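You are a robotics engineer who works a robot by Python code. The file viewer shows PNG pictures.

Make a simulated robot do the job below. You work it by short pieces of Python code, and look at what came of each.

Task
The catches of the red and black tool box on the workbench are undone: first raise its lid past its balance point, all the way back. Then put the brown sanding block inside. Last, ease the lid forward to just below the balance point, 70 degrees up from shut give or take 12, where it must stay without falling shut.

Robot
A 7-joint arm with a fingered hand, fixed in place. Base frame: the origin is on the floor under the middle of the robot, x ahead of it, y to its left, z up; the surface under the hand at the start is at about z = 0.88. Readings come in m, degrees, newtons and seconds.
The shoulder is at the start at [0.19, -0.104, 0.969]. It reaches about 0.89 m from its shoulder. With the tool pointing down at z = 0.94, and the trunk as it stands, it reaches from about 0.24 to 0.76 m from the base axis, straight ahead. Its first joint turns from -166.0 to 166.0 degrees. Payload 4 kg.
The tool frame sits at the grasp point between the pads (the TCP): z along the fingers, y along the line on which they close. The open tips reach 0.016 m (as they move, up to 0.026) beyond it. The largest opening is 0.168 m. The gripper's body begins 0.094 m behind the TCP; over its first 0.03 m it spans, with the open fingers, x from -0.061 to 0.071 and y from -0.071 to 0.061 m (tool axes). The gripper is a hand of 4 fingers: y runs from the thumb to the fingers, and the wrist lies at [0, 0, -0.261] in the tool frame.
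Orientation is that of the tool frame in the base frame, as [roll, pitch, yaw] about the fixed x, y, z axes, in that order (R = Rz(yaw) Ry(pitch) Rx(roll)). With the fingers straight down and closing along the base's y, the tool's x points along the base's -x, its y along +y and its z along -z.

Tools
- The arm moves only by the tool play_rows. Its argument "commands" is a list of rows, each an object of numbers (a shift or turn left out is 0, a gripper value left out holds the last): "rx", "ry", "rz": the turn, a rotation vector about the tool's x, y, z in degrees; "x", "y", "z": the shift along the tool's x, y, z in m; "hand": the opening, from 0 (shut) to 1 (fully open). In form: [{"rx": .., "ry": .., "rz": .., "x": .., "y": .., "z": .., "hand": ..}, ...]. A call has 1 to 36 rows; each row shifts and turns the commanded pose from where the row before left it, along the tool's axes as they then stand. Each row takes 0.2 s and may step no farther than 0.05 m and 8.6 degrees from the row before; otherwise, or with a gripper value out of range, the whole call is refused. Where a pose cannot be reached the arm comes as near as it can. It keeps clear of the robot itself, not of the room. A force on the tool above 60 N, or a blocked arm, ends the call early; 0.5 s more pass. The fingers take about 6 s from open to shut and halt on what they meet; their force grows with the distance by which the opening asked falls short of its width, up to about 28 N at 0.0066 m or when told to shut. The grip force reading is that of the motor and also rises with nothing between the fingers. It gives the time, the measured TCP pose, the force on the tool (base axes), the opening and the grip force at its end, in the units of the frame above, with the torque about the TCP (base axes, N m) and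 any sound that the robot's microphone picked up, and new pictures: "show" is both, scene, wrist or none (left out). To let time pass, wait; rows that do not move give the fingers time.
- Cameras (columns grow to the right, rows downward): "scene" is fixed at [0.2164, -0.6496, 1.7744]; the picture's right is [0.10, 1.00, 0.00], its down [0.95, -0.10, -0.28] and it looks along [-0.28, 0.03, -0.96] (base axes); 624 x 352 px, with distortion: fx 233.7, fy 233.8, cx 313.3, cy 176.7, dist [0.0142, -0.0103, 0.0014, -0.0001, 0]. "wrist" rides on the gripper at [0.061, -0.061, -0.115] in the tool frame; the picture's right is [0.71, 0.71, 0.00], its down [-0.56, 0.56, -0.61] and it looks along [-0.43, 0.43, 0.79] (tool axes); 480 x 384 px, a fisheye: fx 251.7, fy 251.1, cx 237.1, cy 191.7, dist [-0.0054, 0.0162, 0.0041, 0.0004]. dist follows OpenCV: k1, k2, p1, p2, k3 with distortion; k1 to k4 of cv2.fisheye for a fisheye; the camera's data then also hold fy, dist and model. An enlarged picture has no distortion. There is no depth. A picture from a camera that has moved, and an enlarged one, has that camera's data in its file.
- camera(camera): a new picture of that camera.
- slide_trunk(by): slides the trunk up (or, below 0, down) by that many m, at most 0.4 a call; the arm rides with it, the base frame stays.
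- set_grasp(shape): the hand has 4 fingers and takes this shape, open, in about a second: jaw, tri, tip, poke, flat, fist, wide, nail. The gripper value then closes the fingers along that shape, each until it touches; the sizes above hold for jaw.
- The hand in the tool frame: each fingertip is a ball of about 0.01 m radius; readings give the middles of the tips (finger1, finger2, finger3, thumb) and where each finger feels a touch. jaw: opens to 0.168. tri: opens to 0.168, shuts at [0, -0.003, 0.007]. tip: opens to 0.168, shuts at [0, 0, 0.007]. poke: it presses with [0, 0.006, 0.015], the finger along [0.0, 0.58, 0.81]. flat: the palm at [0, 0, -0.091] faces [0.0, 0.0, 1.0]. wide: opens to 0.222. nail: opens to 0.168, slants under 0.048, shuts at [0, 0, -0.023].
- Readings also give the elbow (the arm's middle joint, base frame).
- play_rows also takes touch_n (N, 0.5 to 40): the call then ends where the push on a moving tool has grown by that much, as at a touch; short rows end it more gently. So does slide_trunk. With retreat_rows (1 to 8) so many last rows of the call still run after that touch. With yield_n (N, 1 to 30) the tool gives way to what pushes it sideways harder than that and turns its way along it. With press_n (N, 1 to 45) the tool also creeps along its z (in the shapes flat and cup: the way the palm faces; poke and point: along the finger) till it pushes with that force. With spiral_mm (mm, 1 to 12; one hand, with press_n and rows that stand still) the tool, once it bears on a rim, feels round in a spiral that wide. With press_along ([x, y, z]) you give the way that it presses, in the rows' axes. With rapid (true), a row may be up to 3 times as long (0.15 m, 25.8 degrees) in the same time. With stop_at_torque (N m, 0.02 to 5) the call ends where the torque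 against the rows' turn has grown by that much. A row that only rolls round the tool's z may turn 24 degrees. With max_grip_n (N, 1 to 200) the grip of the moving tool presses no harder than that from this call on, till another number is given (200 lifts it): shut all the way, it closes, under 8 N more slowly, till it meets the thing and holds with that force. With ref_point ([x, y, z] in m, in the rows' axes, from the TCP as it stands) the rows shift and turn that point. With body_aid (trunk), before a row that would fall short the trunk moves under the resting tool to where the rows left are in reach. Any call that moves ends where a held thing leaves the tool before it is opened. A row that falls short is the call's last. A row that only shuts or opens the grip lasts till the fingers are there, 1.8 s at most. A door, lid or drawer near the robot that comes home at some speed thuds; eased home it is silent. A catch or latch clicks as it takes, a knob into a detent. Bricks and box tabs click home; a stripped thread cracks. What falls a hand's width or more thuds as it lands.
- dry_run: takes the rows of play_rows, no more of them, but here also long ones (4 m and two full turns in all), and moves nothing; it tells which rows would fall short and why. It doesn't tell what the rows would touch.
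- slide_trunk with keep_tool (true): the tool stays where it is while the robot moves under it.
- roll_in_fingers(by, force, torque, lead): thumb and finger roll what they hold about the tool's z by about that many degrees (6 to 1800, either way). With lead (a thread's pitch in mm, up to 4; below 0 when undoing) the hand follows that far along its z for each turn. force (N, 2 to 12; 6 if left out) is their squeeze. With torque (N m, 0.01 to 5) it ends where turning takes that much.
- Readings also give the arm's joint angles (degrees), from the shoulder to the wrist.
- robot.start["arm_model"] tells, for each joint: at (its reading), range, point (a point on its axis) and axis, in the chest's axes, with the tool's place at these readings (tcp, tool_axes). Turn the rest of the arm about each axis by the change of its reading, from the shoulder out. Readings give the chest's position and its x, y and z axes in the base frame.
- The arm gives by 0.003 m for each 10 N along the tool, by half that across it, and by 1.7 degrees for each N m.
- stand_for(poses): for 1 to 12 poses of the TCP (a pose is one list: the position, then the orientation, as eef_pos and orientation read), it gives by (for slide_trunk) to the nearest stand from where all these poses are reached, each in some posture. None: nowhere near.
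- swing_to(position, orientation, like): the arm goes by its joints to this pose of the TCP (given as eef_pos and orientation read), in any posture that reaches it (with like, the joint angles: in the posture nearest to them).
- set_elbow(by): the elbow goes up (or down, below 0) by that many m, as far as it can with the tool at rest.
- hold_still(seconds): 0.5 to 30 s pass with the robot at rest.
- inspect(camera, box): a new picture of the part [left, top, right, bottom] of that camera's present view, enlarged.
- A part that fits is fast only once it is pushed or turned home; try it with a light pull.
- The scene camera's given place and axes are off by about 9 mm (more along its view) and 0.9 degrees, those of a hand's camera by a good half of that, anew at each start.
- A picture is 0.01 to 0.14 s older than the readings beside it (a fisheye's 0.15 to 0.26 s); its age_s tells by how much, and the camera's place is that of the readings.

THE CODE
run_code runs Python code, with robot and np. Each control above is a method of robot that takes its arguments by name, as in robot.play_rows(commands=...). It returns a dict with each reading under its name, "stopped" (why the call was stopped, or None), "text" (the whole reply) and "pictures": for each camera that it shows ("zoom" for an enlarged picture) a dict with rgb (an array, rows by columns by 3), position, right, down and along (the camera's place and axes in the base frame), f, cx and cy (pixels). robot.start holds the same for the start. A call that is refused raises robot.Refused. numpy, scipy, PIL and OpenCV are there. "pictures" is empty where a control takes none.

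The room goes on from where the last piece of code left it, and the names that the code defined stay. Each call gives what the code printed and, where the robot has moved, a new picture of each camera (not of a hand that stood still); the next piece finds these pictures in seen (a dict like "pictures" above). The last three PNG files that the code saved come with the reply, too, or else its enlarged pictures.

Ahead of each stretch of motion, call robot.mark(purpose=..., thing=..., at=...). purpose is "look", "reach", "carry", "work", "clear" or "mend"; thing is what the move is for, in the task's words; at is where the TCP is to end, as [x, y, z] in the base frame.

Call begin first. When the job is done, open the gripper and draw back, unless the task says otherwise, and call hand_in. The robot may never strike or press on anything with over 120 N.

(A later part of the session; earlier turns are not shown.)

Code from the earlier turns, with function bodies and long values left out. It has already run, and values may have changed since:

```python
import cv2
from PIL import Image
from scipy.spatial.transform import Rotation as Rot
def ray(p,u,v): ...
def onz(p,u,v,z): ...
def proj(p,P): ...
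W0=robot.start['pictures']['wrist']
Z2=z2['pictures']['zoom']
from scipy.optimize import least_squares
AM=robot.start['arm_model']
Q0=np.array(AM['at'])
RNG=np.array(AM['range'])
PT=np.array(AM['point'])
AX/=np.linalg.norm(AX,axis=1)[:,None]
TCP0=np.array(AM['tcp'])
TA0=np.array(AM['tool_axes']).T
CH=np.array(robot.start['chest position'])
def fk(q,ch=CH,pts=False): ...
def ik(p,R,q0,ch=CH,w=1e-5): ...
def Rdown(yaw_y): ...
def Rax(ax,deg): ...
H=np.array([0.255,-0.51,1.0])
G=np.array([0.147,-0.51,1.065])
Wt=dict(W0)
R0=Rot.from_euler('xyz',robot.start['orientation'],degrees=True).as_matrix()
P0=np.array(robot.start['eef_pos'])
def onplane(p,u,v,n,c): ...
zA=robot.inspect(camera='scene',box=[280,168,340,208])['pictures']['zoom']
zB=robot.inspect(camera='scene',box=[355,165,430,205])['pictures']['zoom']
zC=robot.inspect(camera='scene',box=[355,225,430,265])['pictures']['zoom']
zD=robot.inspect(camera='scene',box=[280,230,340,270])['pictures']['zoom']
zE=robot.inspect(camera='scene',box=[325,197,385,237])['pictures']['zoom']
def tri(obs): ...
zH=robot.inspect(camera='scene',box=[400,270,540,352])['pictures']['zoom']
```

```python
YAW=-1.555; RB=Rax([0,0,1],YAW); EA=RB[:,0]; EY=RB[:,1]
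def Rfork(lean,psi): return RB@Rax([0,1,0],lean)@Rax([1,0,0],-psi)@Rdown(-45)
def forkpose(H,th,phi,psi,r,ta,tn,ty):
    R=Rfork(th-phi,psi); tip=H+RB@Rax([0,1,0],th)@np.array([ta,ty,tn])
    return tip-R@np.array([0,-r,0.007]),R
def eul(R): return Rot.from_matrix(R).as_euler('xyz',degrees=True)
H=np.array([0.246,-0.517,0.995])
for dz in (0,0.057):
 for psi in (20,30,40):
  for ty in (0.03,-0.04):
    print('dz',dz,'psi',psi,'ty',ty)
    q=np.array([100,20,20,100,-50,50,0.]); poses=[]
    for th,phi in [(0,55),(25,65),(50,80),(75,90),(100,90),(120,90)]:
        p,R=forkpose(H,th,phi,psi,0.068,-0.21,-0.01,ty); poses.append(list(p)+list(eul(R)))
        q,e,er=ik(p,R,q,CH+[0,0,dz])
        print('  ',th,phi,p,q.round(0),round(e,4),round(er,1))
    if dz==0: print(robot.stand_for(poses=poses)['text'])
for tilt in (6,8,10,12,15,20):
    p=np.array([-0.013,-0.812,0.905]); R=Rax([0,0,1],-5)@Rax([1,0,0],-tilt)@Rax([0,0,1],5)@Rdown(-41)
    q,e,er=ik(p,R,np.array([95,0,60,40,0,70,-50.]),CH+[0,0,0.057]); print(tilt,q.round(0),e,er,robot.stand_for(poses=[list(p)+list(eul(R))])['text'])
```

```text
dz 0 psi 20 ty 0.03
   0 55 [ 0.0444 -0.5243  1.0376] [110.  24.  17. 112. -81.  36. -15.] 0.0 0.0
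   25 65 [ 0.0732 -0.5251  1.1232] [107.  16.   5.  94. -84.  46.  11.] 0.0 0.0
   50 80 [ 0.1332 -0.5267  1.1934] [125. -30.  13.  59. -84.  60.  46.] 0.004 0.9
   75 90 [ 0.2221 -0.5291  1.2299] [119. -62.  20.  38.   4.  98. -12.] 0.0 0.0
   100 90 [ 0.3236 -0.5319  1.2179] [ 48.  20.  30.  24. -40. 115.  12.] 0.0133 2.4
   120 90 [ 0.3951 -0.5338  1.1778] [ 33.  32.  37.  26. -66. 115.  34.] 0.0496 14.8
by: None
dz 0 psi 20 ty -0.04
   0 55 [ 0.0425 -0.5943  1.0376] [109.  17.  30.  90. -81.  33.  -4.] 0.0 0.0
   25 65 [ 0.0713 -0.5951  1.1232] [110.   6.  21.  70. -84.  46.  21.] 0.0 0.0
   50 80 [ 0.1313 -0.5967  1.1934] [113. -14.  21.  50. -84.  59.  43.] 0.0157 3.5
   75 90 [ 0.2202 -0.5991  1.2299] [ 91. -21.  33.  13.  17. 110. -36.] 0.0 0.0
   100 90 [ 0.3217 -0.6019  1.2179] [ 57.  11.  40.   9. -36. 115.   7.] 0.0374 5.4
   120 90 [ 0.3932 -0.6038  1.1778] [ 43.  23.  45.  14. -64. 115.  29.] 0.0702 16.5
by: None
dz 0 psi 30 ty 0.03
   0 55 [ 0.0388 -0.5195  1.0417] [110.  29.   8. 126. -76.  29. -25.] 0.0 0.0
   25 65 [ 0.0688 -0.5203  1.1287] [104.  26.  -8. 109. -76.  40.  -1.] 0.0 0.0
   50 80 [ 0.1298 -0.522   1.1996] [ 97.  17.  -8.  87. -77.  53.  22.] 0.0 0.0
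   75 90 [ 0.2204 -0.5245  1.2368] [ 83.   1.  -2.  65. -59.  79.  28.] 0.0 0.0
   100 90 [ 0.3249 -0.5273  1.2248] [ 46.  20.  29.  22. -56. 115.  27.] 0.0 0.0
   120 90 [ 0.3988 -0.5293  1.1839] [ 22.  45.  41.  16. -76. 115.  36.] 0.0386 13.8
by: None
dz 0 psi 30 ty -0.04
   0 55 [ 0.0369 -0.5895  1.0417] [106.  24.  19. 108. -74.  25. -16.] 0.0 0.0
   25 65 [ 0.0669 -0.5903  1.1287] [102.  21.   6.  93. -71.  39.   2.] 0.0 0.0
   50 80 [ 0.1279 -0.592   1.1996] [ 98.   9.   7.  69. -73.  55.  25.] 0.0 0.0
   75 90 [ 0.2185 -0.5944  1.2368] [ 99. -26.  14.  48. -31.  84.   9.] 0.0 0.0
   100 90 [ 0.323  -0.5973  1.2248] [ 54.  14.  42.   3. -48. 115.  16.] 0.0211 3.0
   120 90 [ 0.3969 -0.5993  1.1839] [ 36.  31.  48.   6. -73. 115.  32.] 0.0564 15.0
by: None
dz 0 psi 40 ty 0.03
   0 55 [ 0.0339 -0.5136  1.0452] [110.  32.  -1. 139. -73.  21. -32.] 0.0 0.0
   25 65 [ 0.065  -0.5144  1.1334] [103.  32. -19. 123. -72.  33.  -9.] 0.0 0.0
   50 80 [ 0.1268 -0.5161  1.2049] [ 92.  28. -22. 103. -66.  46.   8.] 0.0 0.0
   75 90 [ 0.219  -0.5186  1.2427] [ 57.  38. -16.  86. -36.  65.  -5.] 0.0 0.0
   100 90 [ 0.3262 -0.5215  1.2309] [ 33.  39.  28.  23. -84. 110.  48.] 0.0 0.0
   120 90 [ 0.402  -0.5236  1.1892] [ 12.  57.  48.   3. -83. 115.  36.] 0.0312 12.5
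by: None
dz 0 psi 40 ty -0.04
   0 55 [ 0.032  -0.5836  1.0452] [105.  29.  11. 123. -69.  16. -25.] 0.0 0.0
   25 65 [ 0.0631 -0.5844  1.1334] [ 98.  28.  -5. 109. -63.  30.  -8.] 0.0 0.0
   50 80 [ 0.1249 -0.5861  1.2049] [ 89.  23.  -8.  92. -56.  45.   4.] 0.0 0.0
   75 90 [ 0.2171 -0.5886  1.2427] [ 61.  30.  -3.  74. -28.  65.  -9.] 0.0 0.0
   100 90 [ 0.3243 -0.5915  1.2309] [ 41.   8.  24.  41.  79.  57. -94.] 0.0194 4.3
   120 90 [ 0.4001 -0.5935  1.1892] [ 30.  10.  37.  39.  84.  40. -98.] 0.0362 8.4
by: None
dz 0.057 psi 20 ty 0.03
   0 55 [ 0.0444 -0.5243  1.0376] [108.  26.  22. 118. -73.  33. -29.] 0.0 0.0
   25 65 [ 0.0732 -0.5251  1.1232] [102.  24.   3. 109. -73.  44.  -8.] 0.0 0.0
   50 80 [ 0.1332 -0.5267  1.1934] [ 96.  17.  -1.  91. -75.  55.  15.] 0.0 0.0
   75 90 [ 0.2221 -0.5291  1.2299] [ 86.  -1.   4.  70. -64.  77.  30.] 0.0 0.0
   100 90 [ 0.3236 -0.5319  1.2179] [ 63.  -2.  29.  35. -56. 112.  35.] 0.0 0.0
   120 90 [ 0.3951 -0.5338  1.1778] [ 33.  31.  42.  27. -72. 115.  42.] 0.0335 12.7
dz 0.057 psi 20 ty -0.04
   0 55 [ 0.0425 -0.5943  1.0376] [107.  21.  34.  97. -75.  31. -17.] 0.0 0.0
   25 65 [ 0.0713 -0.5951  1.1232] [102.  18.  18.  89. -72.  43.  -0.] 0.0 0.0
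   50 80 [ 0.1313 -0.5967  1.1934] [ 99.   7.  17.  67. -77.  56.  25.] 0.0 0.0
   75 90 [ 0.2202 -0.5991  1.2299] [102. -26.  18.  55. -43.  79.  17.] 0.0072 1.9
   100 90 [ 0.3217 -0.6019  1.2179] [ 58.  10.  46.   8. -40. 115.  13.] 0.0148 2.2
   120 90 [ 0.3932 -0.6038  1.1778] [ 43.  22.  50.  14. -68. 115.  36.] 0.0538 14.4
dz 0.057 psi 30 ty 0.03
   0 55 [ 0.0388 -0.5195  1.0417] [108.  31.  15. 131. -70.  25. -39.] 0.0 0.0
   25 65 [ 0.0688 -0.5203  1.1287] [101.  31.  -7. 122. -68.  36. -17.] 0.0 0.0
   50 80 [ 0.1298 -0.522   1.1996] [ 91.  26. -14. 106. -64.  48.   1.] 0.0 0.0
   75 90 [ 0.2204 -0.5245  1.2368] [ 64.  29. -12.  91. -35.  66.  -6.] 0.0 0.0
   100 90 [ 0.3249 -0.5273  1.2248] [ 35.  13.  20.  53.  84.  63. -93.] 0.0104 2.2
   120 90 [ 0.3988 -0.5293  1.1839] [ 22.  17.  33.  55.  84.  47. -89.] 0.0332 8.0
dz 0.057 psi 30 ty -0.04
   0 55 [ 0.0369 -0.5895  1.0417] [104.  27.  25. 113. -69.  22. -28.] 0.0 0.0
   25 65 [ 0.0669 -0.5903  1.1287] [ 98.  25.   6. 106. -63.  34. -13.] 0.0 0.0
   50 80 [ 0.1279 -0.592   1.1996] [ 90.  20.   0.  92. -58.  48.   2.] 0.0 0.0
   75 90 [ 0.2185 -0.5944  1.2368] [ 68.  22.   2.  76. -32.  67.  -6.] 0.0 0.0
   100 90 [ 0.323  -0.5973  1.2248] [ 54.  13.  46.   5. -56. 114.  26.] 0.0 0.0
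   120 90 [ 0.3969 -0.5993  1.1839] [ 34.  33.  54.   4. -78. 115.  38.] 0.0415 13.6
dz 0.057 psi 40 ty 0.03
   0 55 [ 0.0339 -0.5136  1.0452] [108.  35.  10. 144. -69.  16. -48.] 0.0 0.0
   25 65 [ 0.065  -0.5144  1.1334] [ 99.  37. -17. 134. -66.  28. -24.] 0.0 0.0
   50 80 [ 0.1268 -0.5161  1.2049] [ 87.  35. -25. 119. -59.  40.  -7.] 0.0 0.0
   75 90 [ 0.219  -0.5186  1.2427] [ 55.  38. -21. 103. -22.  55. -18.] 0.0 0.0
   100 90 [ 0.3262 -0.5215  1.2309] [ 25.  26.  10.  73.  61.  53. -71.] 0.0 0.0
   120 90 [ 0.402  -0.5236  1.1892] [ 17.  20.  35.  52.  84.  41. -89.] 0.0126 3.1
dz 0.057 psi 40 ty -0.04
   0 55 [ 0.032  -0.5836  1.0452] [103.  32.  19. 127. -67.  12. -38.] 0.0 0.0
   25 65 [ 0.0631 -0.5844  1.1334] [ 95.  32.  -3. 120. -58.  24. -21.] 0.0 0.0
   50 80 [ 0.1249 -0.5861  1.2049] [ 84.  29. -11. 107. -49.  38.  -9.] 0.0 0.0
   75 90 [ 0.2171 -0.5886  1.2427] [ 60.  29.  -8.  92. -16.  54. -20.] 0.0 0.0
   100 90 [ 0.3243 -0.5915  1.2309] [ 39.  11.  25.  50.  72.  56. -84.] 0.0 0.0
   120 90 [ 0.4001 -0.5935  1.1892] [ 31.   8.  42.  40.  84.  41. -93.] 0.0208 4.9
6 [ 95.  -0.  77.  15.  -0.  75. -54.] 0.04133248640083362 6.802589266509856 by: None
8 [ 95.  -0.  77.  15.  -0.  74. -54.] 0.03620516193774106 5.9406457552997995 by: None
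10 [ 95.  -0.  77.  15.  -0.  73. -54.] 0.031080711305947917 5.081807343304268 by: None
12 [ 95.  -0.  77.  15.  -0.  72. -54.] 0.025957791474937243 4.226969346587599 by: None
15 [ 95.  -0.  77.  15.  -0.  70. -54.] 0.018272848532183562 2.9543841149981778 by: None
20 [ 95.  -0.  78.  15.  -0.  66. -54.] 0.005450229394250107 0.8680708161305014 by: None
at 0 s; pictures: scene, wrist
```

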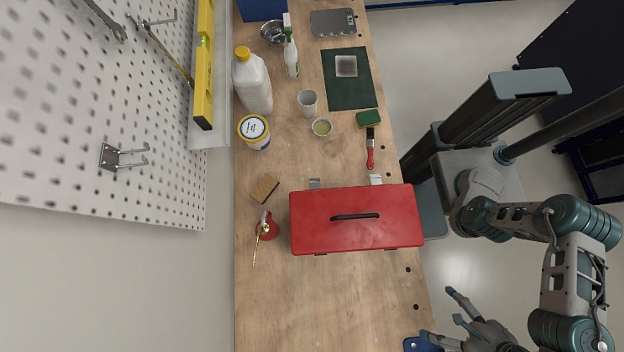

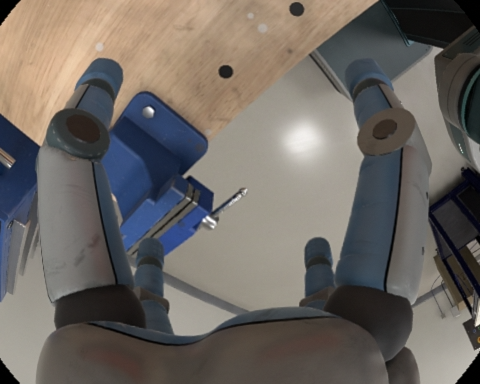

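```python
from scipy.interpolate import CubicSpline, PchipInterpolator
from scipy.spatial.transform import RotationSpline, Slerp
ST=robot.start
def pose(s=None):
    s=s or ST
    return np.array(s['eef_pos'],float),Rot.from_euler('xyz',s['orientation'],degrees=True).as_matrix()
def rows_from(seq,start=None):
    p,R=start or pose(); rows=[]
    for q,Q,h in seq:
        d=R.T@(q-p); w=np.degrees(Rot.from_matrix(R.T@Q).as_rotvec())
        row=dict(x=float(d[0]),y=float(d[1]),z=float(d[2]),rx=float(w[0]),ry=float(w[1]),rz=float(w[2]))
        if h is not None: row['hand']=float(np.clip(h,0,1))
        rows.append(row); p,R=q,Q
    return rows
def path(wps,n,h0=None,h1=None,start=None,ease=0.25):
    p,R=start or pose()
    P=np.array([p]+[w[0] for w in wps]); Rs=Rot.from_matrix([R]+[w[1] for w in wps])
    ds=np.hypot(np.linalg.norm(np.diff(P,axis=0),axis=1),0.25*(Rs[:-1].inv()*Rs[1:]).magnitude())
    s=np.r_[0,np.cumsum(ds)]; s/=s[-1]
    t=(np.arange(n)+0.5)/n; v=np.minimum(1,np.minimum(t,1-t)/ease+0.15) if ease else np.ones(n); u=np.cumsum(v)/v.sum(); u[-1]=1
    cs=CubicSpline(s,P,bc_type='natural'); rv=CubicSpline(s,(Rs*Rs[len(Rs)//2].inv()).as_rotvec(),bc_type='natural')
    return [(cs(x),(Rot.from_rotvec(rv(x))*Rs[len(Rs)//2]).as_matrix(),None if h1 is None else (h1 if h0 is None else h0+(h1-h0)*min(1,x*1.3))) for x in u]
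def play(seq,**kw):
    global ST
    ST=robot.play_rows(commands=rows_from(seq),**kw); print(ST['text']); return ST
def tipsW(s=None):
    s=s or ST; p,R=pose(s); return p+np.array(s['fingertips'])@R.T
def tips_at(p,R,r): return p+np.array([[r,0,.007],[0,r,.007],[-r,0,.007],[0,-r,.007]])@R.T
robot.mark(purpose='reach',thing='lid of the red and black tool box',at=[0.04,-0.53,1.04])
ST=robot.slide_trunk(by=0.055); print(ST['text'])
seq=path([(np.array([0.24,-0.47,1.22]),Rax([0,0,1],75)@Rax([1,0,0],0)@Rdown(-45)),(np.array([0.0,-0.53,1.18]),Rfork(-42,30))],28,h1=0.75)
Rm=Rax([1,0.3,0],-22)@Rdown(20)
seq=path([(np.array([0.25,-0.49,1.215]),Rm),(np.array([0.0,-0.53,1.18]),Rfork(-42,30))],28,h1=0.75)
rows=rows_from(seq)
print(max(np.linalg.norm([r['rx'],r['ry'],r['rz']]) for r in rows),max(np.linalg.norm([r['x'],r['y'],r['z']]) for r in rows))
q=np.array(ST['joint angles'])
for p,R,h in seq[1::2]:
    q,e,er=ik(p,R,q,np.array(ST['chest position'])); print(p,q.round(0),round(e,4),tips_at(p,R,0.08)[:,2].min().round(3))
print(robot.dry_run(commands=rows)['text'])
```

```text
clock: 1.3
eef_pos: [0.4603, -0.2964, 1.1439]
orientation: [-180.0, 0.1, -180.0]
wrist_force: [-0.6, 0.1, -0.2]
ft_torque: [0.01, -0.01, -0.02]
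finger_gap: 0.1678
finger_force: 0.1
shape: jaw
fingertips: [[0.0932, -0.0003, 0.0067], [-0.0001, 0.0927, 0.0075], [-0.0926, -0.0003, 0.0072], [0.0005, -0.093, 0.007]]
joint angles: [38.8, -3.0, 2.4, 86.8, -2.2, 90.8, -123.6]
elbow: [0.2272, -0.1308, 1.3641]
trunk travel left (down, up): [-0.588, 0.002]
chest position: [-0.0008, -0.0006, 1.1033]
chest axes: [[1.0, 0.0, -0.0001], [0.0, 1.0, 0.0], [0.0001, 0.0, 1.0]]
7.861960452754347 0.028081794826488454
[ 0.4495 -0.3086  1.149 ] [  28.   21.    3.   85.  -26.   91. -109.] 0.0 1.14
[ 0.4282 -0.3326  1.1589] [  17.   45.    6.   79.  -41.   90. -100.] 0.0 1.147
[ 0.3962 -0.3676  1.1732] [  9.  62.  10.  71. -46.  89. -93.] 0.0 1.157
[ 0.3589 -0.4059  1.1883] [  7.  73.  13.  65. -47.  88. -88.] 0.0 1.167
[ 0.3209 -0.4406  1.201 ] [  8.  77.  13.  63. -44.  86. -85.] 0.0 1.173
[ 0.2823 -0.4703  1.2104] [ 19.  72.   9.  67. -43.  82. -78.] 0.0 1.177
[ 0.2426 -0.4938  1.2156] [ 37.  60.   3.  74. -52.  78. -62.] 0.0 1.179
[ 0.2019 -0.5104  1.2162] [ 55.  49.   1.  76. -66.  74. -41.] 0.0 1.179
[ 0.1603 -0.5211  1.2129] [ 68.  44.   1.  77. -77.  68. -24.] 0.0 1.179
[ 0.1179 -0.5271  1.2066] [ 77.  44.   2.  80. -84.  60. -14.] 0.0 1.164
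[ 0.0751 -0.5298  1.1979] [ 90.  37.   1.  88. -84.  52.  -9.] 0.0 1.144
[ 0.0378 -0.5303  1.1893] [101.  32.   1.  94. -84.  46.  -5.] 0.0 1.129
[ 0.0127 -0.5301  1.1831] [107.  29.   3.  98. -84.  42.  -3.] 0.0 1.12
[-0.   -0.53  1.18] [110.  28.   3. 100. -84.  40.  -1.] 0.0 1.117
every row is in reach
fingertips at the last pose, as now bent (base frame): [[0.077, -0.479, 1.196], [0.03, -0.591, 1.245], [-0.068, -0.589, 1.157], [-0.021, -0.476, 1.108]]
at 1 s; pictures: scene, wrist
```

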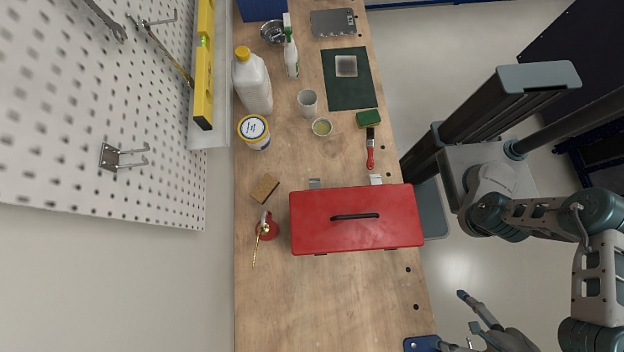

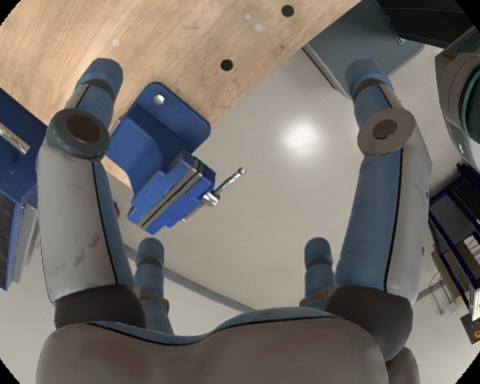

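```python
S1,W1=seen['scene'],seen['wrist']; ST1=ST
seq=path([(np.array([0.25,-0.49,1.215]),Rm),(np.array([0.0,-0.54,1.17]),Rfork(-40,32))],28,h1=0.75)
print(robot.dry_run(commands=rows_from(seq))['text'])
play(seq)
print(eul(seq[-1][1]))
```

```text
every row is in reach
fingertips at the last pose, as now bent (base frame): [[0.079, -0.49, 1.182], [0.031, -0.601, 1.236], [-0.07, -0.598, 1.151], [-0.022, -0.488, 1.098]]
clock: 7.3
eef_pos: [0.0013, -0.541, 1.1717]
orientation: [131.1, -9.5, 36.2]
wrist_force: [0.2, -0.3, -0.1]
ft_torque: [0.01, -0.01, 0.03]
finger_gap: 0.1264
finger_force: 0.0
shape: jaw
fingertips: [[0.0725, 0.0003, 0.0077], [0.0, 0.0717, 0.0063], [-0.0721, 0.0001, 0.0073], [0.0003, -0.0715, 0.0069]]
joint angles: [115.8, 15.8, 0.0, 105.1, -73.8, 37.8, -6.5]
elbow: [-0.0361, -0.1769, 1.3635]
joints allow a turn about the tool's z of: [180.0, -160.0]
trunk travel left (down, up): [-0.588, 0.002]
chest position: [-0.001, -0.0008, 1.1033]
chest axes: [[1.0, 0.0, 0.0001], [0.0, 1.0, 0.0003], [-0.0001, -0.0003, 1.0]]
[131.2198  -9.6411  35.9082]
at 7 s; pictures: scene, wrist
```

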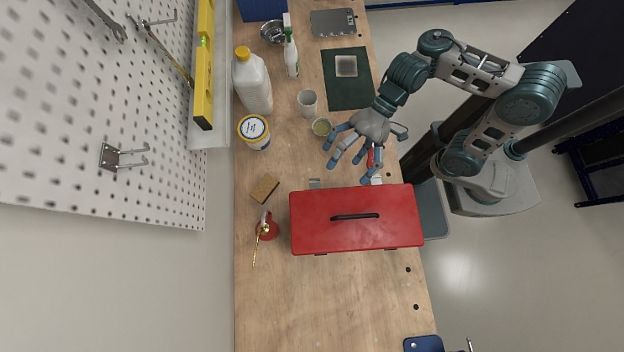

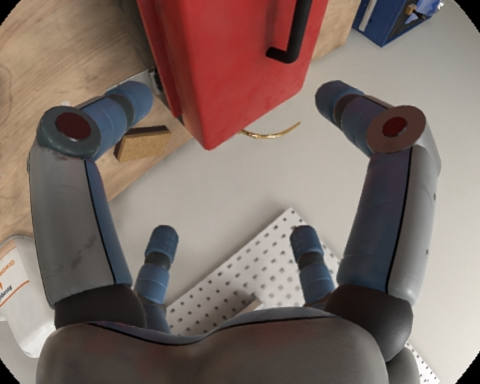

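```python
S2,W2=seen['scene'],seen['wrist']; ST2=ST
def zoom(cam,box): return robot.inspect(camera=cam,box=box)['pictures']['zoom']
w2a=zoom('wrist',[110,0,340,170]); w2b=zoom('wrist',[105,60,225,170]); s2a=zoom('scene',[310,120,400,195])
def save(name,*ps,k=2):
    ims=[np.array(Image.fromarray(p['rgb'] if isinstance(p,dict) else p).resize(((p['rgb'] if isinstance(p,dict) else p).shape[1]*k,(p['rgb'] if isinstance(p,dict) else p).shape[0]*k),Image.LANCZOS)) for p in ps]
    Image.fromarray(np.vstack(ims)).save(name)
def mark(p,P,k=2,lines=(),col=(0,255,0)):
    im=np.array(Image.fromarray(p['rgb']).resize((p['rgb'].shape[1]*k,p['rgb'].shape[0]*k),Image.LANCZOS))
    if len(P):
        for u,v in proj(p,P): cv2.drawMarker(im,(int((u+.5)*k),int((v+.5)*k)),col,cv2.MARKER_CROSS,10,1)
    for a,b in lines:
        L=np.linspace(a,b,30); L=L[(L-p['position'])@p['along']>0.02]
        if len(L)>1: cv2.polylines(im,[((proj(p,L)+.5)*k).astype(np.int32)],False,col,1)
    return im
save('a.png',w2a); save('b.png',w2b); save('c.png',mark(s2a,tipsW()),k=1)
```

```text
at 7 s; pictures: a.png, b.png, c.png
```

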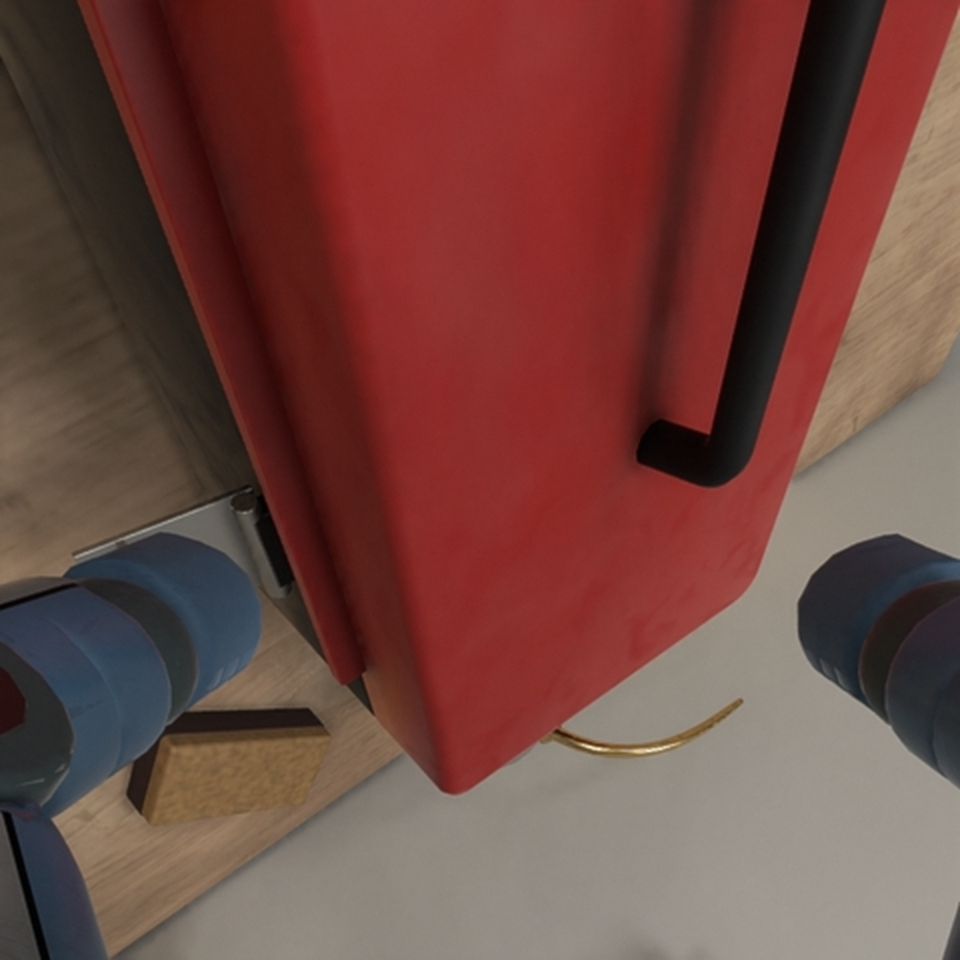

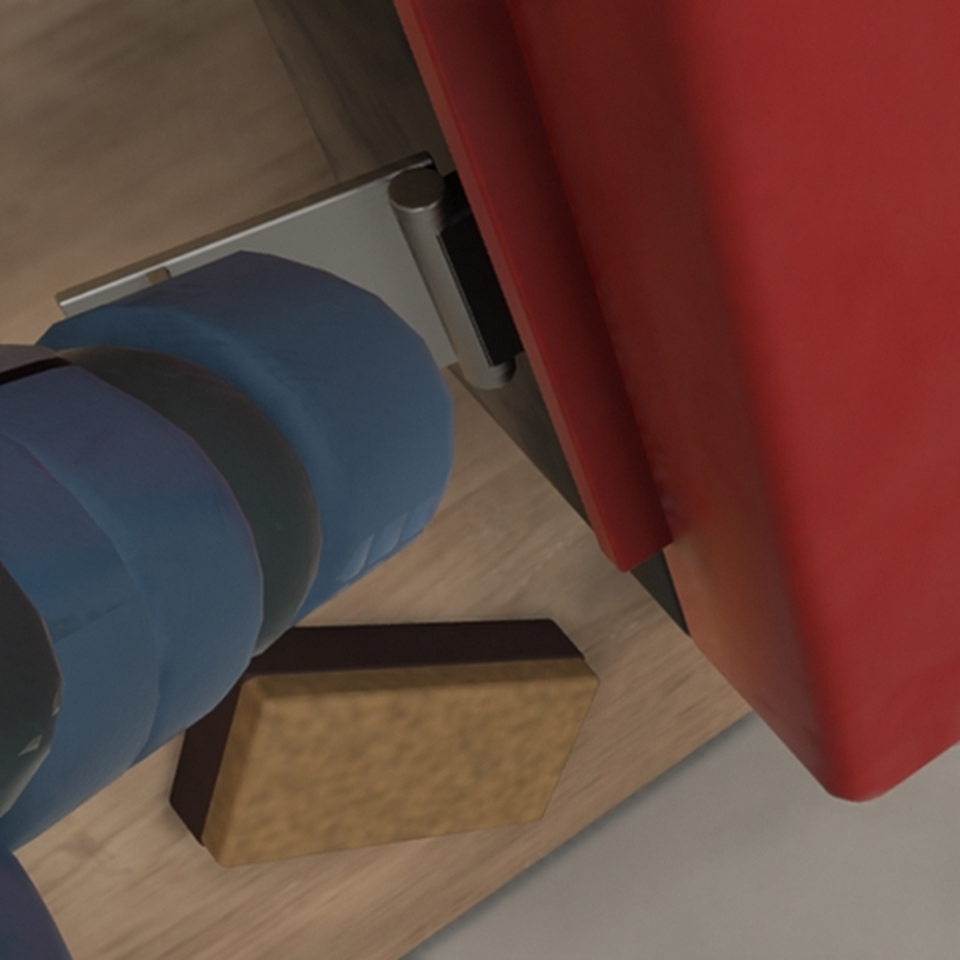

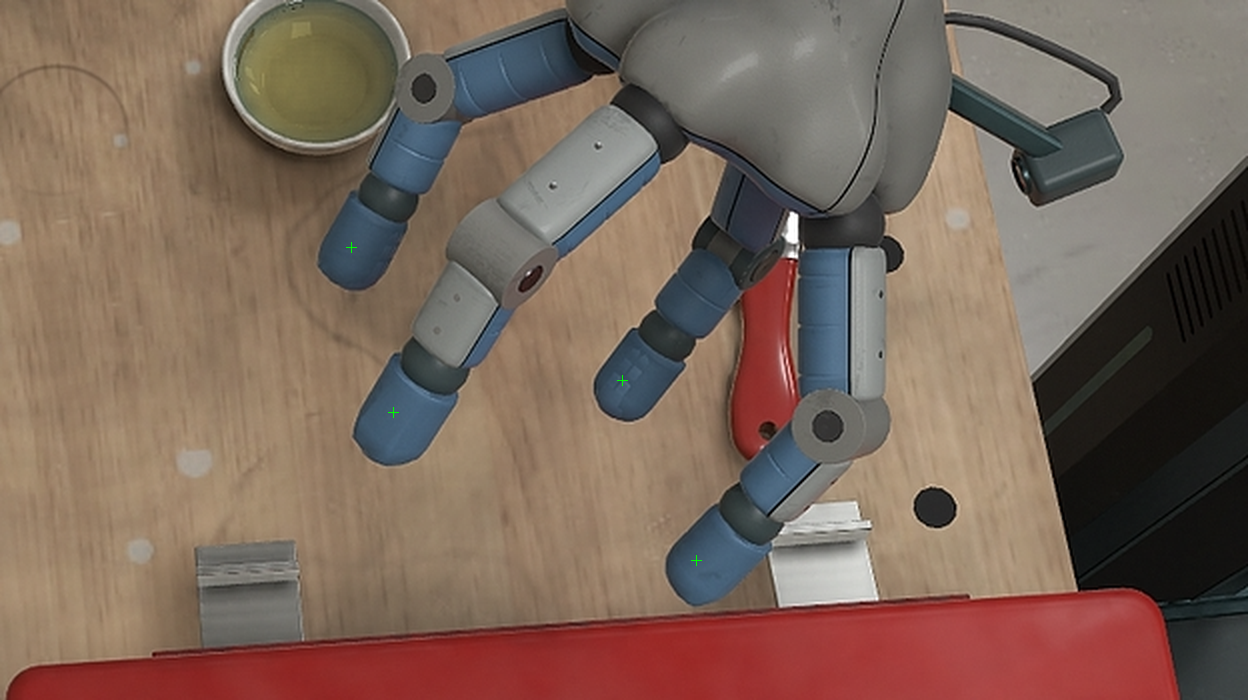

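```python
h=lambda u,v,k=2:((u+.5)/k-.5,(v+.5)/k-.5)
zK=zoom('scene',[240,168,290,218]); save('k.png',zK)
zO=zoom('scene',[235,165,295,245])
print('lip end top',tri([(zA,263,191.5),(w2b,*h(623,572))]))
print('latch corner',tri([(zA,397,87),(w2b,*h(60,303))]))
print('handle foot',tri([(zE,111,196),(w2a,*h(652,443))]))
print('lid corner',tri([(zA,138,213),(w2a,*h(455,793))]))
print('lid back corner',tri([(zD,158,213),(w2a,*h(747,590))]))
for n,a,b in [('near',(374,72),(258,690)),('right',(297,170),(597,683)),('far',(243,129),(541,820)),('left',(320,35),(224,864))]:
    print('block',n,tri([(zO,*a),(w2b,*h(*b))]))
print('block bottom right',tri([(zO,302,174),(w2b,*h(551,620))]),onz(w2b,*h(551,620),0.88),onz(w2b,*h(171,801),0.88))
print('spout',tri([(Z2,247,333),(w2a,*h(742,701))]))
print('box bottom',[onz(w2b,*h(u,v),0.88) for u,v in [(455,372),(590,525),(688,635)]])
print('bench back',[onz(w2b,*h(u,v),0.88) for u,v in [(415,958),(748,715)]])
```

```text
lip end top (array([ 0.0319, -0.6625,  1.0099]), array([0.003, 0.003]))
latch corner (array([-0.0202, -0.6037,  0.9548]), array([0.0031, 0.0031]))
handle foot (array([ 0.1438, -0.5872,  1.0578]), array([0.0026, 0.0026]))
lid corner (array([ 0.0466, -0.7069,  1.0552]), array([0.0024, 0.0024]))
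lid back corner (array([ 0.2313, -0.7144,  1.0561]), array([0.0033, 0.0033]))
block near (array([-0.0375, -0.7579,  0.9036]), array([0.0041, 0.0041]))
block right (array([ 0.0424, -0.8287,  0.9077]), array([0.0056, 0.0056]))
block far (array([ 0.0037, -0.8728,  0.9081]), array([0.0038, 0.0038]))
block left (array([-0.0753, -0.8029,  0.9071]), array([0.004, 0.004]))
block bottom right (array([ 0.0428, -0.8296,  0.8798]), array([0.0037, 0.0037])) [ 0.0395 -0.8317  0.88  ] [-0.0806 -0.8051  0.88  ]
spout (array([ 0.2597, -0.8289,  1.0608]), array([0.0029, 0.0029]))
box bottom [array([ 0.0468, -0.7316,  0.88  ]), array([ 0.0633, -0.8058,  0.88  ]), array([ 0.0797, -0.8782,  0.88  ])]
bench back [array([-0.0628, -0.9454,  0.88  ]), array([ 0.0906, -0.9415,  0.88  ])]
at 7 s; pictures: k.png
```

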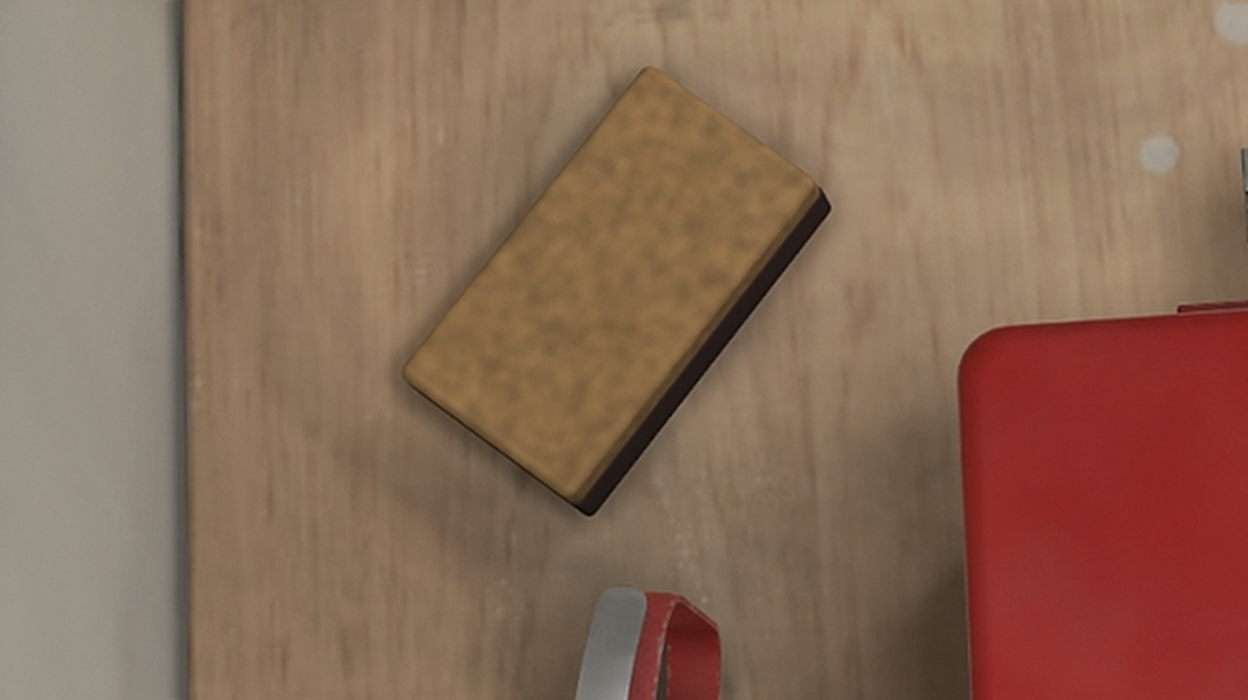

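```python
H=np.array([0.2435,-0.518,1.005])
hr=lambda r:(r-0.009)/0.084
TH=[0,6,20,40,60,80,95,110,125]
fphi=PchipInterpolator(TH,[57,58,64,75,85,90,92,98,106])
fpsi=PchipInterpolator(TH,[30,30,31,33,35,37,38,40,42])
fr=PchipInterpolator(TH,[.075,.074,.068,.061,.058,.057,.057,.057,.058])
fta=PchipInterpolator(TH,[-.2055,-.2055,-.196,-.188,-.182,-.178,-.176,-.168,-.157])
ftn=PchipInterpolator(TH,[-.016,-.012,-.012,-.010,-.008,-.007,-.007,-.006,-.004])
TY=0.02
def arc(th):
    p,R=forkpose(H,th,float(fphi(th)),float(fpsi(th)),float(fr(th)),float(fta(th)),float(ftn(th)),TY); return p,R,hr(float(fr(th)))
pre=forkpose(H,0,57,30,.075,-0.222,-0.016,TY); mid=forkpose(H,0,54,30,.075,-0.250,0.012,TY)
seqA=path([mid,pre],10,h1=hr(.075))
for p,R,_ in seqA: print(tips_at(p,R,.075)[[3,0]].ravel())
for end in (100,110,115,120):
    print(end,robot.dry_run(commands=rows_from(seqA+[arc(t) for t in np.linspace(0,end,24)]))['text'])
```

```text
[-0.0174 -0.4988  1.1056  0.0628 -0.5004  1.175 ]
[-0.0191 -0.4974  1.0931  0.0586 -0.4989  1.1652]
[-0.0206 -0.4955  1.0767  0.0538 -0.4971  1.1523]
[-0.0207 -0.4938  1.0607  0.0504 -0.4955  1.1395]
[-0.0186 -0.4925  1.0453  0.0492 -0.4942  1.1268]
[-0.0138 -0.4916  1.0305  0.0511 -0.4933  1.1144]
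[-0.0054 -0.4912  1.0164  0.0568 -0.4929  1.1023]
[ 0.0066 -0.4914  1.0031  0.0665 -0.4931  1.0906]
[ 0.017  -0.4918  0.9935  0.0755 -0.4934  1.082 ]
[ 0.0221 -0.492   0.989   0.0799 -0.4936  1.078 ]
100 every row is in reach
fingertips at the last pose, as now bent (base frame): [[0.357, -0.494, 1.16], [0.362, -0.574, 1.222], [0.261, -0.571, 1.234], [0.256, -0.491, 1.171]]
110 every row is in reach
fingertips at the last pose, as now bent (base frame): [[0.384, -0.495, 1.139], [0.395, -0.573, 1.202], [0.295, -0.57, 1.224], [0.284, -0.492, 1.16]]
115 every row is in reach
fingertips at the last pose, as now bent (base frame): [[0.395, -0.496, 1.126], [0.409, -0.573, 1.19], [0.311, -0.57, 1.216], [0.297, -0.492, 1.152]]
120 every row is in reach
fingertips at the last pose, as now bent (base frame): [[0.406, -0.496, 1.113], [0.423, -0.573, 1.177], [0.326, -0.57, 1.206], [0.308, -0.493, 1.142]]
at 7 s; pictures: scene, wrist
```

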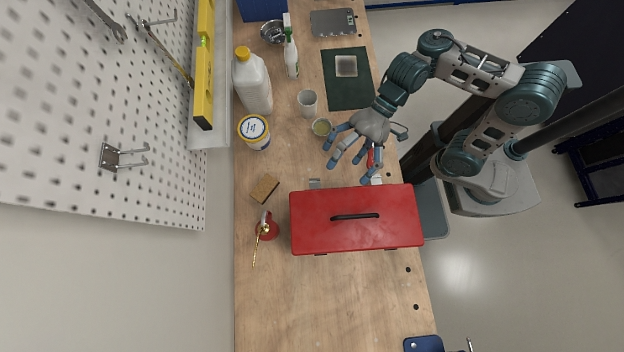

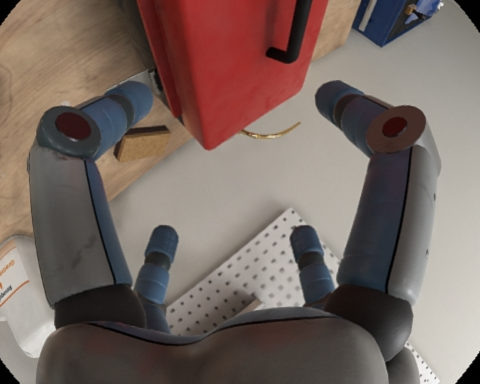

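```python
robot.mark(purpose='reach',thing='lid of the red and black tool box',at=arc(0)[0].tolist())
play(seqA); print(tipsW())
w3=zoom('wrist',[100,0,380,230])
def lidpt(a,y,n,th): return H+RB@Rax([0,1,0],th)@np.array([a,y,n])
def lidlines(th):
    L=[]
    for a,n,w in [(-.2075,.005,.148),(-.195,.005,.19),(-.193,.051,.19),(-.005,.051,.19)]:
        L.append((lidpt(a,-w,n,th),lidpt(a,w,n,th)))
    return L
save('a.png',mark(w3,tipsW(),lines=lidlines(0)),k=1)
s3=zoom('scene',[310,150,400,210]); save('c.png',mark(s3,tipsW(),lines=lidlines(0)),k=1)
```

```text
clock: 9.6
eef_pos: [0.0217, -0.5332, 1.0502]
orientation: [121.2, -23.7, 40.1]
wrist_force: [0.1, 0.5, 0.5]
ft_torque: [0.01, 0.02, -0.01]
finger_gap: 0.1324
finger_force: 0.0
shape: jaw
fingertips: [[0.0751, 0.0003, 0.0069], [0.0, 0.0744, 0.007], [-0.0752, 0.0002, 0.0076], [0.0001, -0.075, 0.0065]]
joint angles: [116.2, 18.9, 17.7, 126.2, -70.9, 22.8, -32.9]
elbow: [-0.0929, -0.2273, 1.3432]
joints allow a turn about the tool's z of: [200.0, -140.0]
trunk travel left (down, up): [-0.588, 0.002]
chest position: [-0.001, -0.0007, 1.1033]
chest axes: [[1.0, 0.0, 0.0001], [0.0, 1.0, 0.0002], [-0.0001, -0.0002, 1.0]]
[[ 0.0792 -0.4927  1.0773]
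 [ 0.0319 -0.5828  1.1052]
 [-0.0256 -0.5816  1.0165]
 [ 0.0211 -0.4902  0.9884]]
at 10 s; pictures: scene, wrist, a.png, c.png
```

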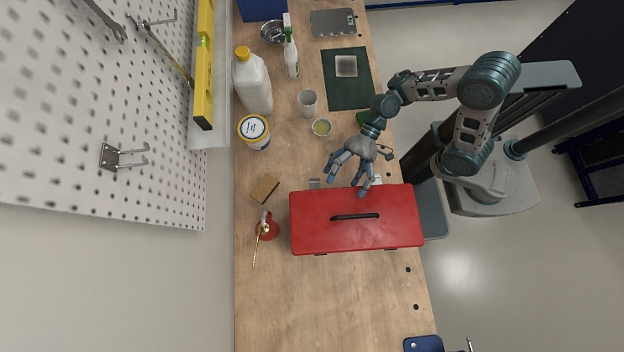

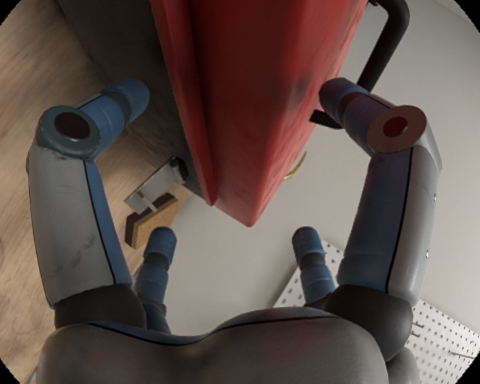

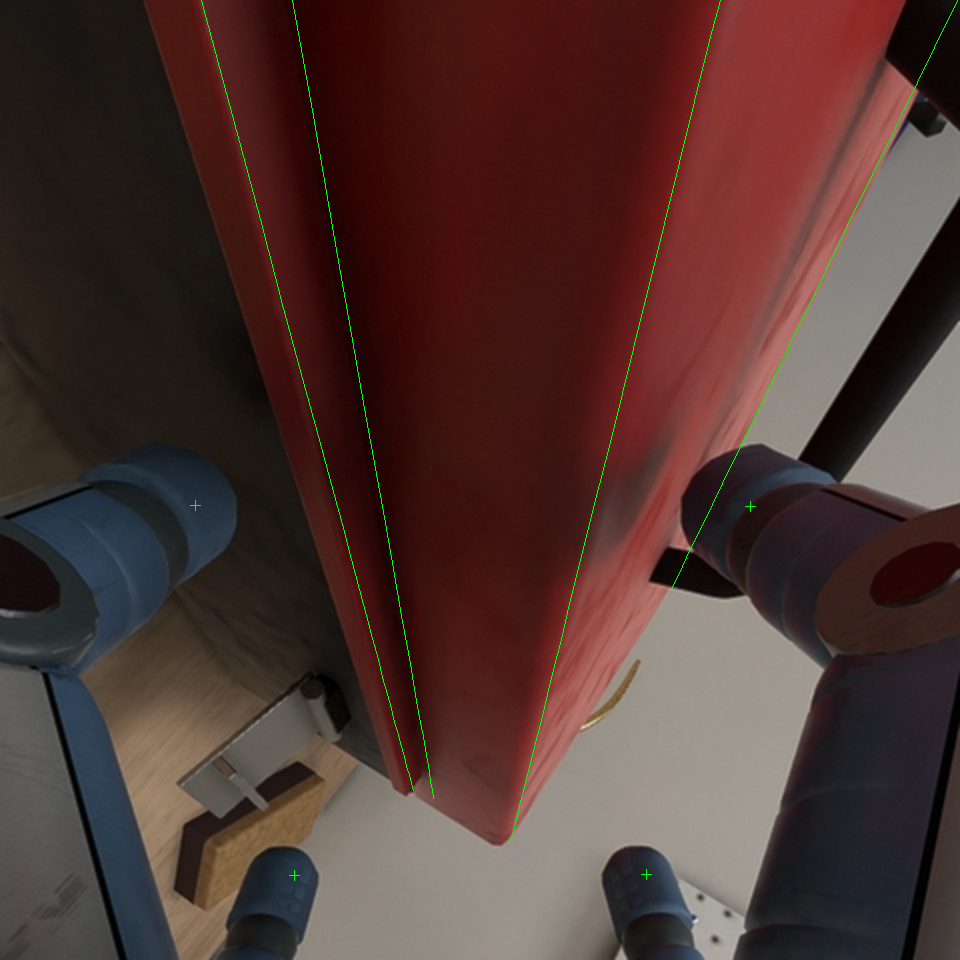

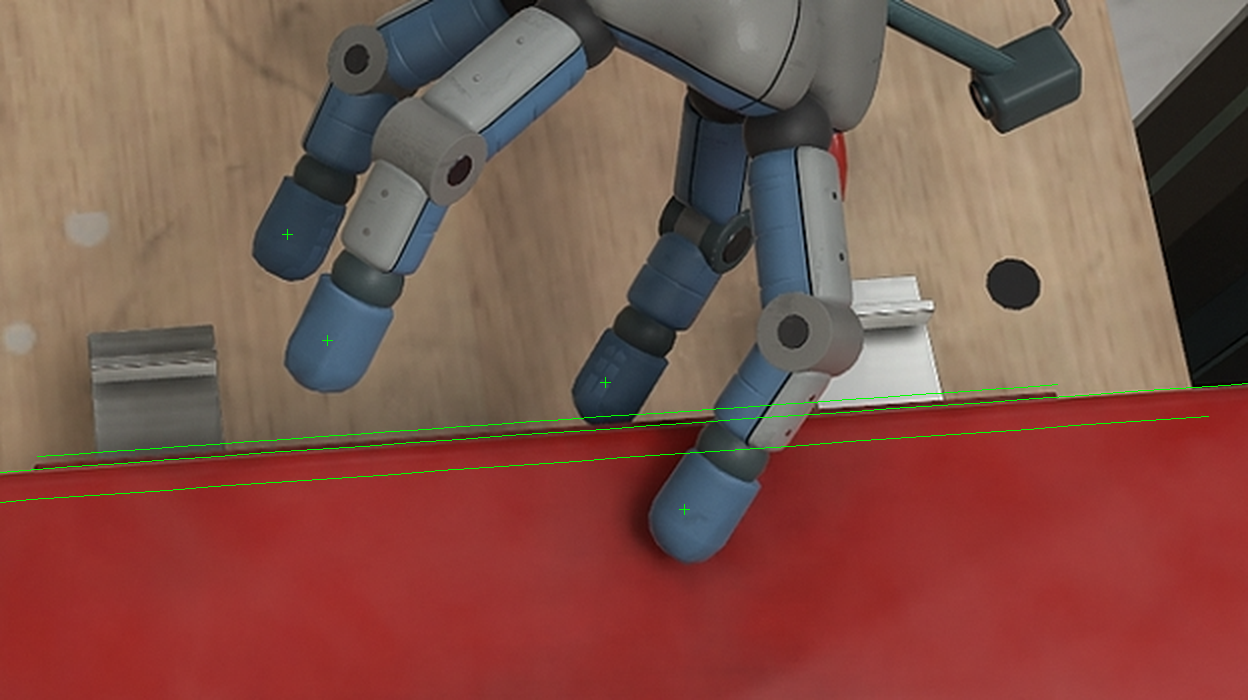

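```python
W3=seen['wrist']; ST3=ST
p,R=pose()
d=np.cumsum([.005,.004,.003,.002,.0015,.001])
play([(p+EA*x+np.array([0,0,0.05*x]),R,None) for x in d],touch_n=2.0); print(tipsW())
w4=zoom('wrist',[100,0,380,230]); save('a.png',mark(w4,tipsW(),lines=lidlines(0)),k=1)
```

```text
clock: 11.2
eef_pos: [0.0383, -0.5346, 1.0512]
orientation: [121.2, -23.7, 40.1]
wrist_force: [-1.0, -0.2, 0.1]
ft_torque: [0.01, 0.04, 0.03]
finger_gap: 0.1324
finger_force: 0.1
shape: jaw
fingertips: [[0.0751, 0.0003, 0.0069], [0.0, 0.0744, 0.007], [-0.0752, 0.0002, 0.0076], [0.0001, -0.075, 0.0065]]
touch: [-, -, -, [0.0049, -0.0818, 0.0157]]
joint angles: [114.6, 18.9, 15.9, 128.4, -69.9, 21.5, -32.9]
elbow: [-0.0802, -0.2277, 1.3473]
joints allow a turn about the tool's z of: [200.0, -140.0]
trunk travel left (down, up): [-0.588, 0.002]
chest position: [-0.0011, -0.0006, 1.1033]
chest axes: [[1.0, 0.0, 0.0002], [0.0, 1.0, 0.0001], [-0.0002, -0.0001, 1.0]]
[[ 0.0958 -0.4941  1.0783]
 [ 0.0485 -0.5842  1.1062]
 [-0.009  -0.583   1.0175]
 [ 0.0377 -0.4916  0.9894]]
at 11 s; pictures: scene, wrist, a.png
```

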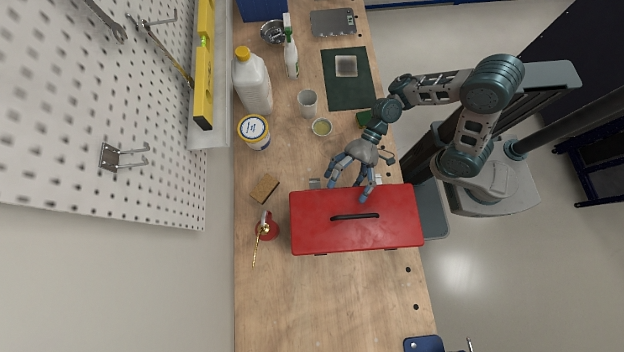

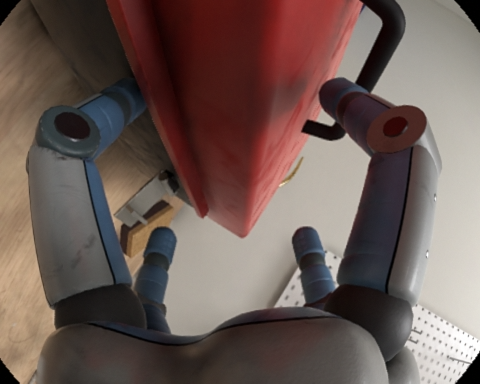

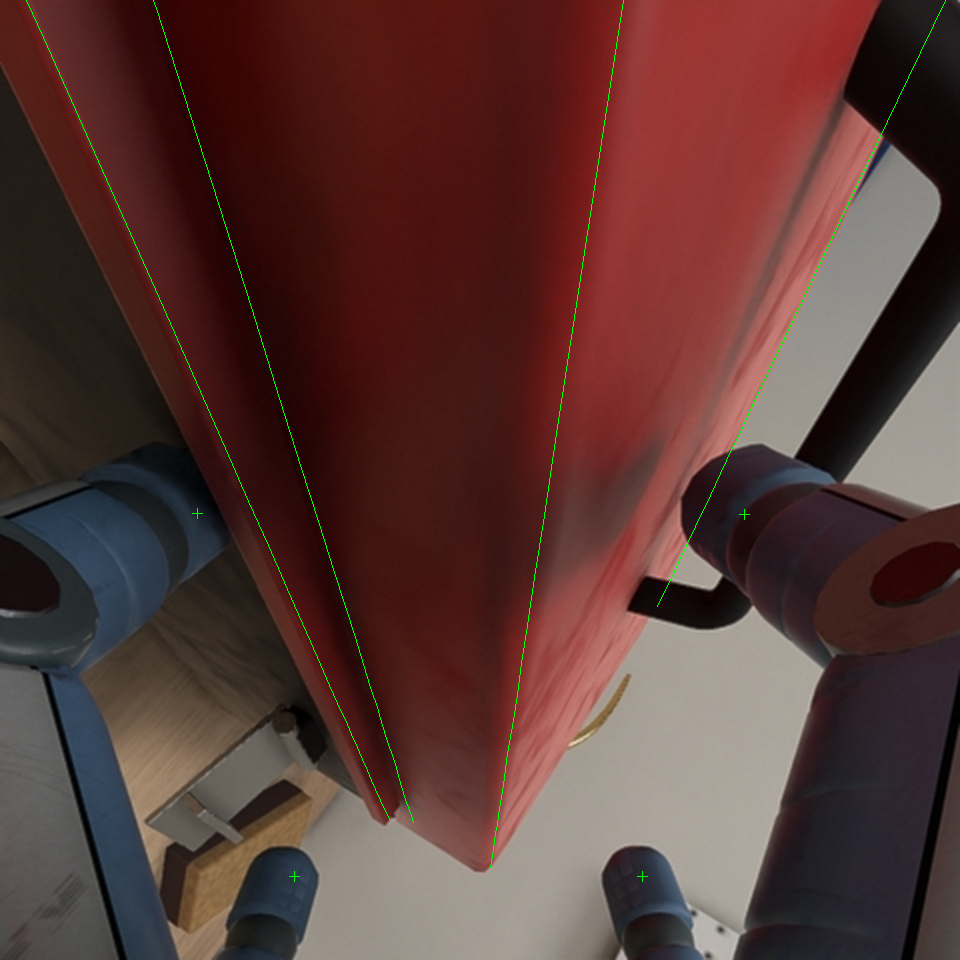

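```python
fta=PchipInterpolator(TH,[-.2062,-.2060,-.196,-.188,-.182,-.178,-.176,-.168,-.157])
robot.mark(purpose='work',thing='lid of the red and black tool box',at=arc(108)[0].tolist())
play([arc(t) for t in [0.7,1.8,3.2,5,7,9.5,12,15,18,21,24,27,29,30]]); print(tipsW())
w4=zoom('wrist',[100,0,380,230]); save('a.png',mark(w4,tipsW(),lines=lidlines(30)),k=1)
s3=zoom('scene',[270,160,450,270]); save('c.png',mark(s3,tipsW(),lines=lidlines(30)),k=1)
```

```text
clock: 14.3
eef_pos: [0.0874, -0.5275, 1.1434]
orientation: [131.8, -9.2, 35.9]
wrist_force: [-2.5, 0.6, -0.7]
ft_torque: [-0.06, 0.05, 0.16]
finger_gap: 0.112
finger_force: 0.0
shape: jaw
fingertips: [[0.0644, 0.0003, 0.0071], [0.0004, 0.0642, 0.007], [-0.0644, 0.0001, 0.0065], [-0.0003, -0.0663, 0.0068]]
touch: [-, -, -, [0.006, -0.0635, -0.0161]]
joint angles: [104.7, 18.2, -11.4, 122.1, -62.0, 33.8, -12.2]
elbow: [0.0259, -0.1486, 1.3676]
joints allow a turn about the tool's z of: [180.0, -160.0]
trunk travel left (down, up): [-0.588, 0.002]
chest position: [-0.0012, -0.0008, 1.1033]
chest axes: [[1.0, 0.0, 0.0003], [-0.0001, 1.0, 0.0002], [-0.0003, -0.0002, 1.0]]
[[ 0.1427 -0.4943  1.1492]
 [ 0.1103 -0.5702  1.1861]
 [ 0.0393 -0.5684  1.1289]
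 [ 0.0712 -0.4909  1.0901]]
at 14 s; pictures: scene, wrist, a.png, c.png
```

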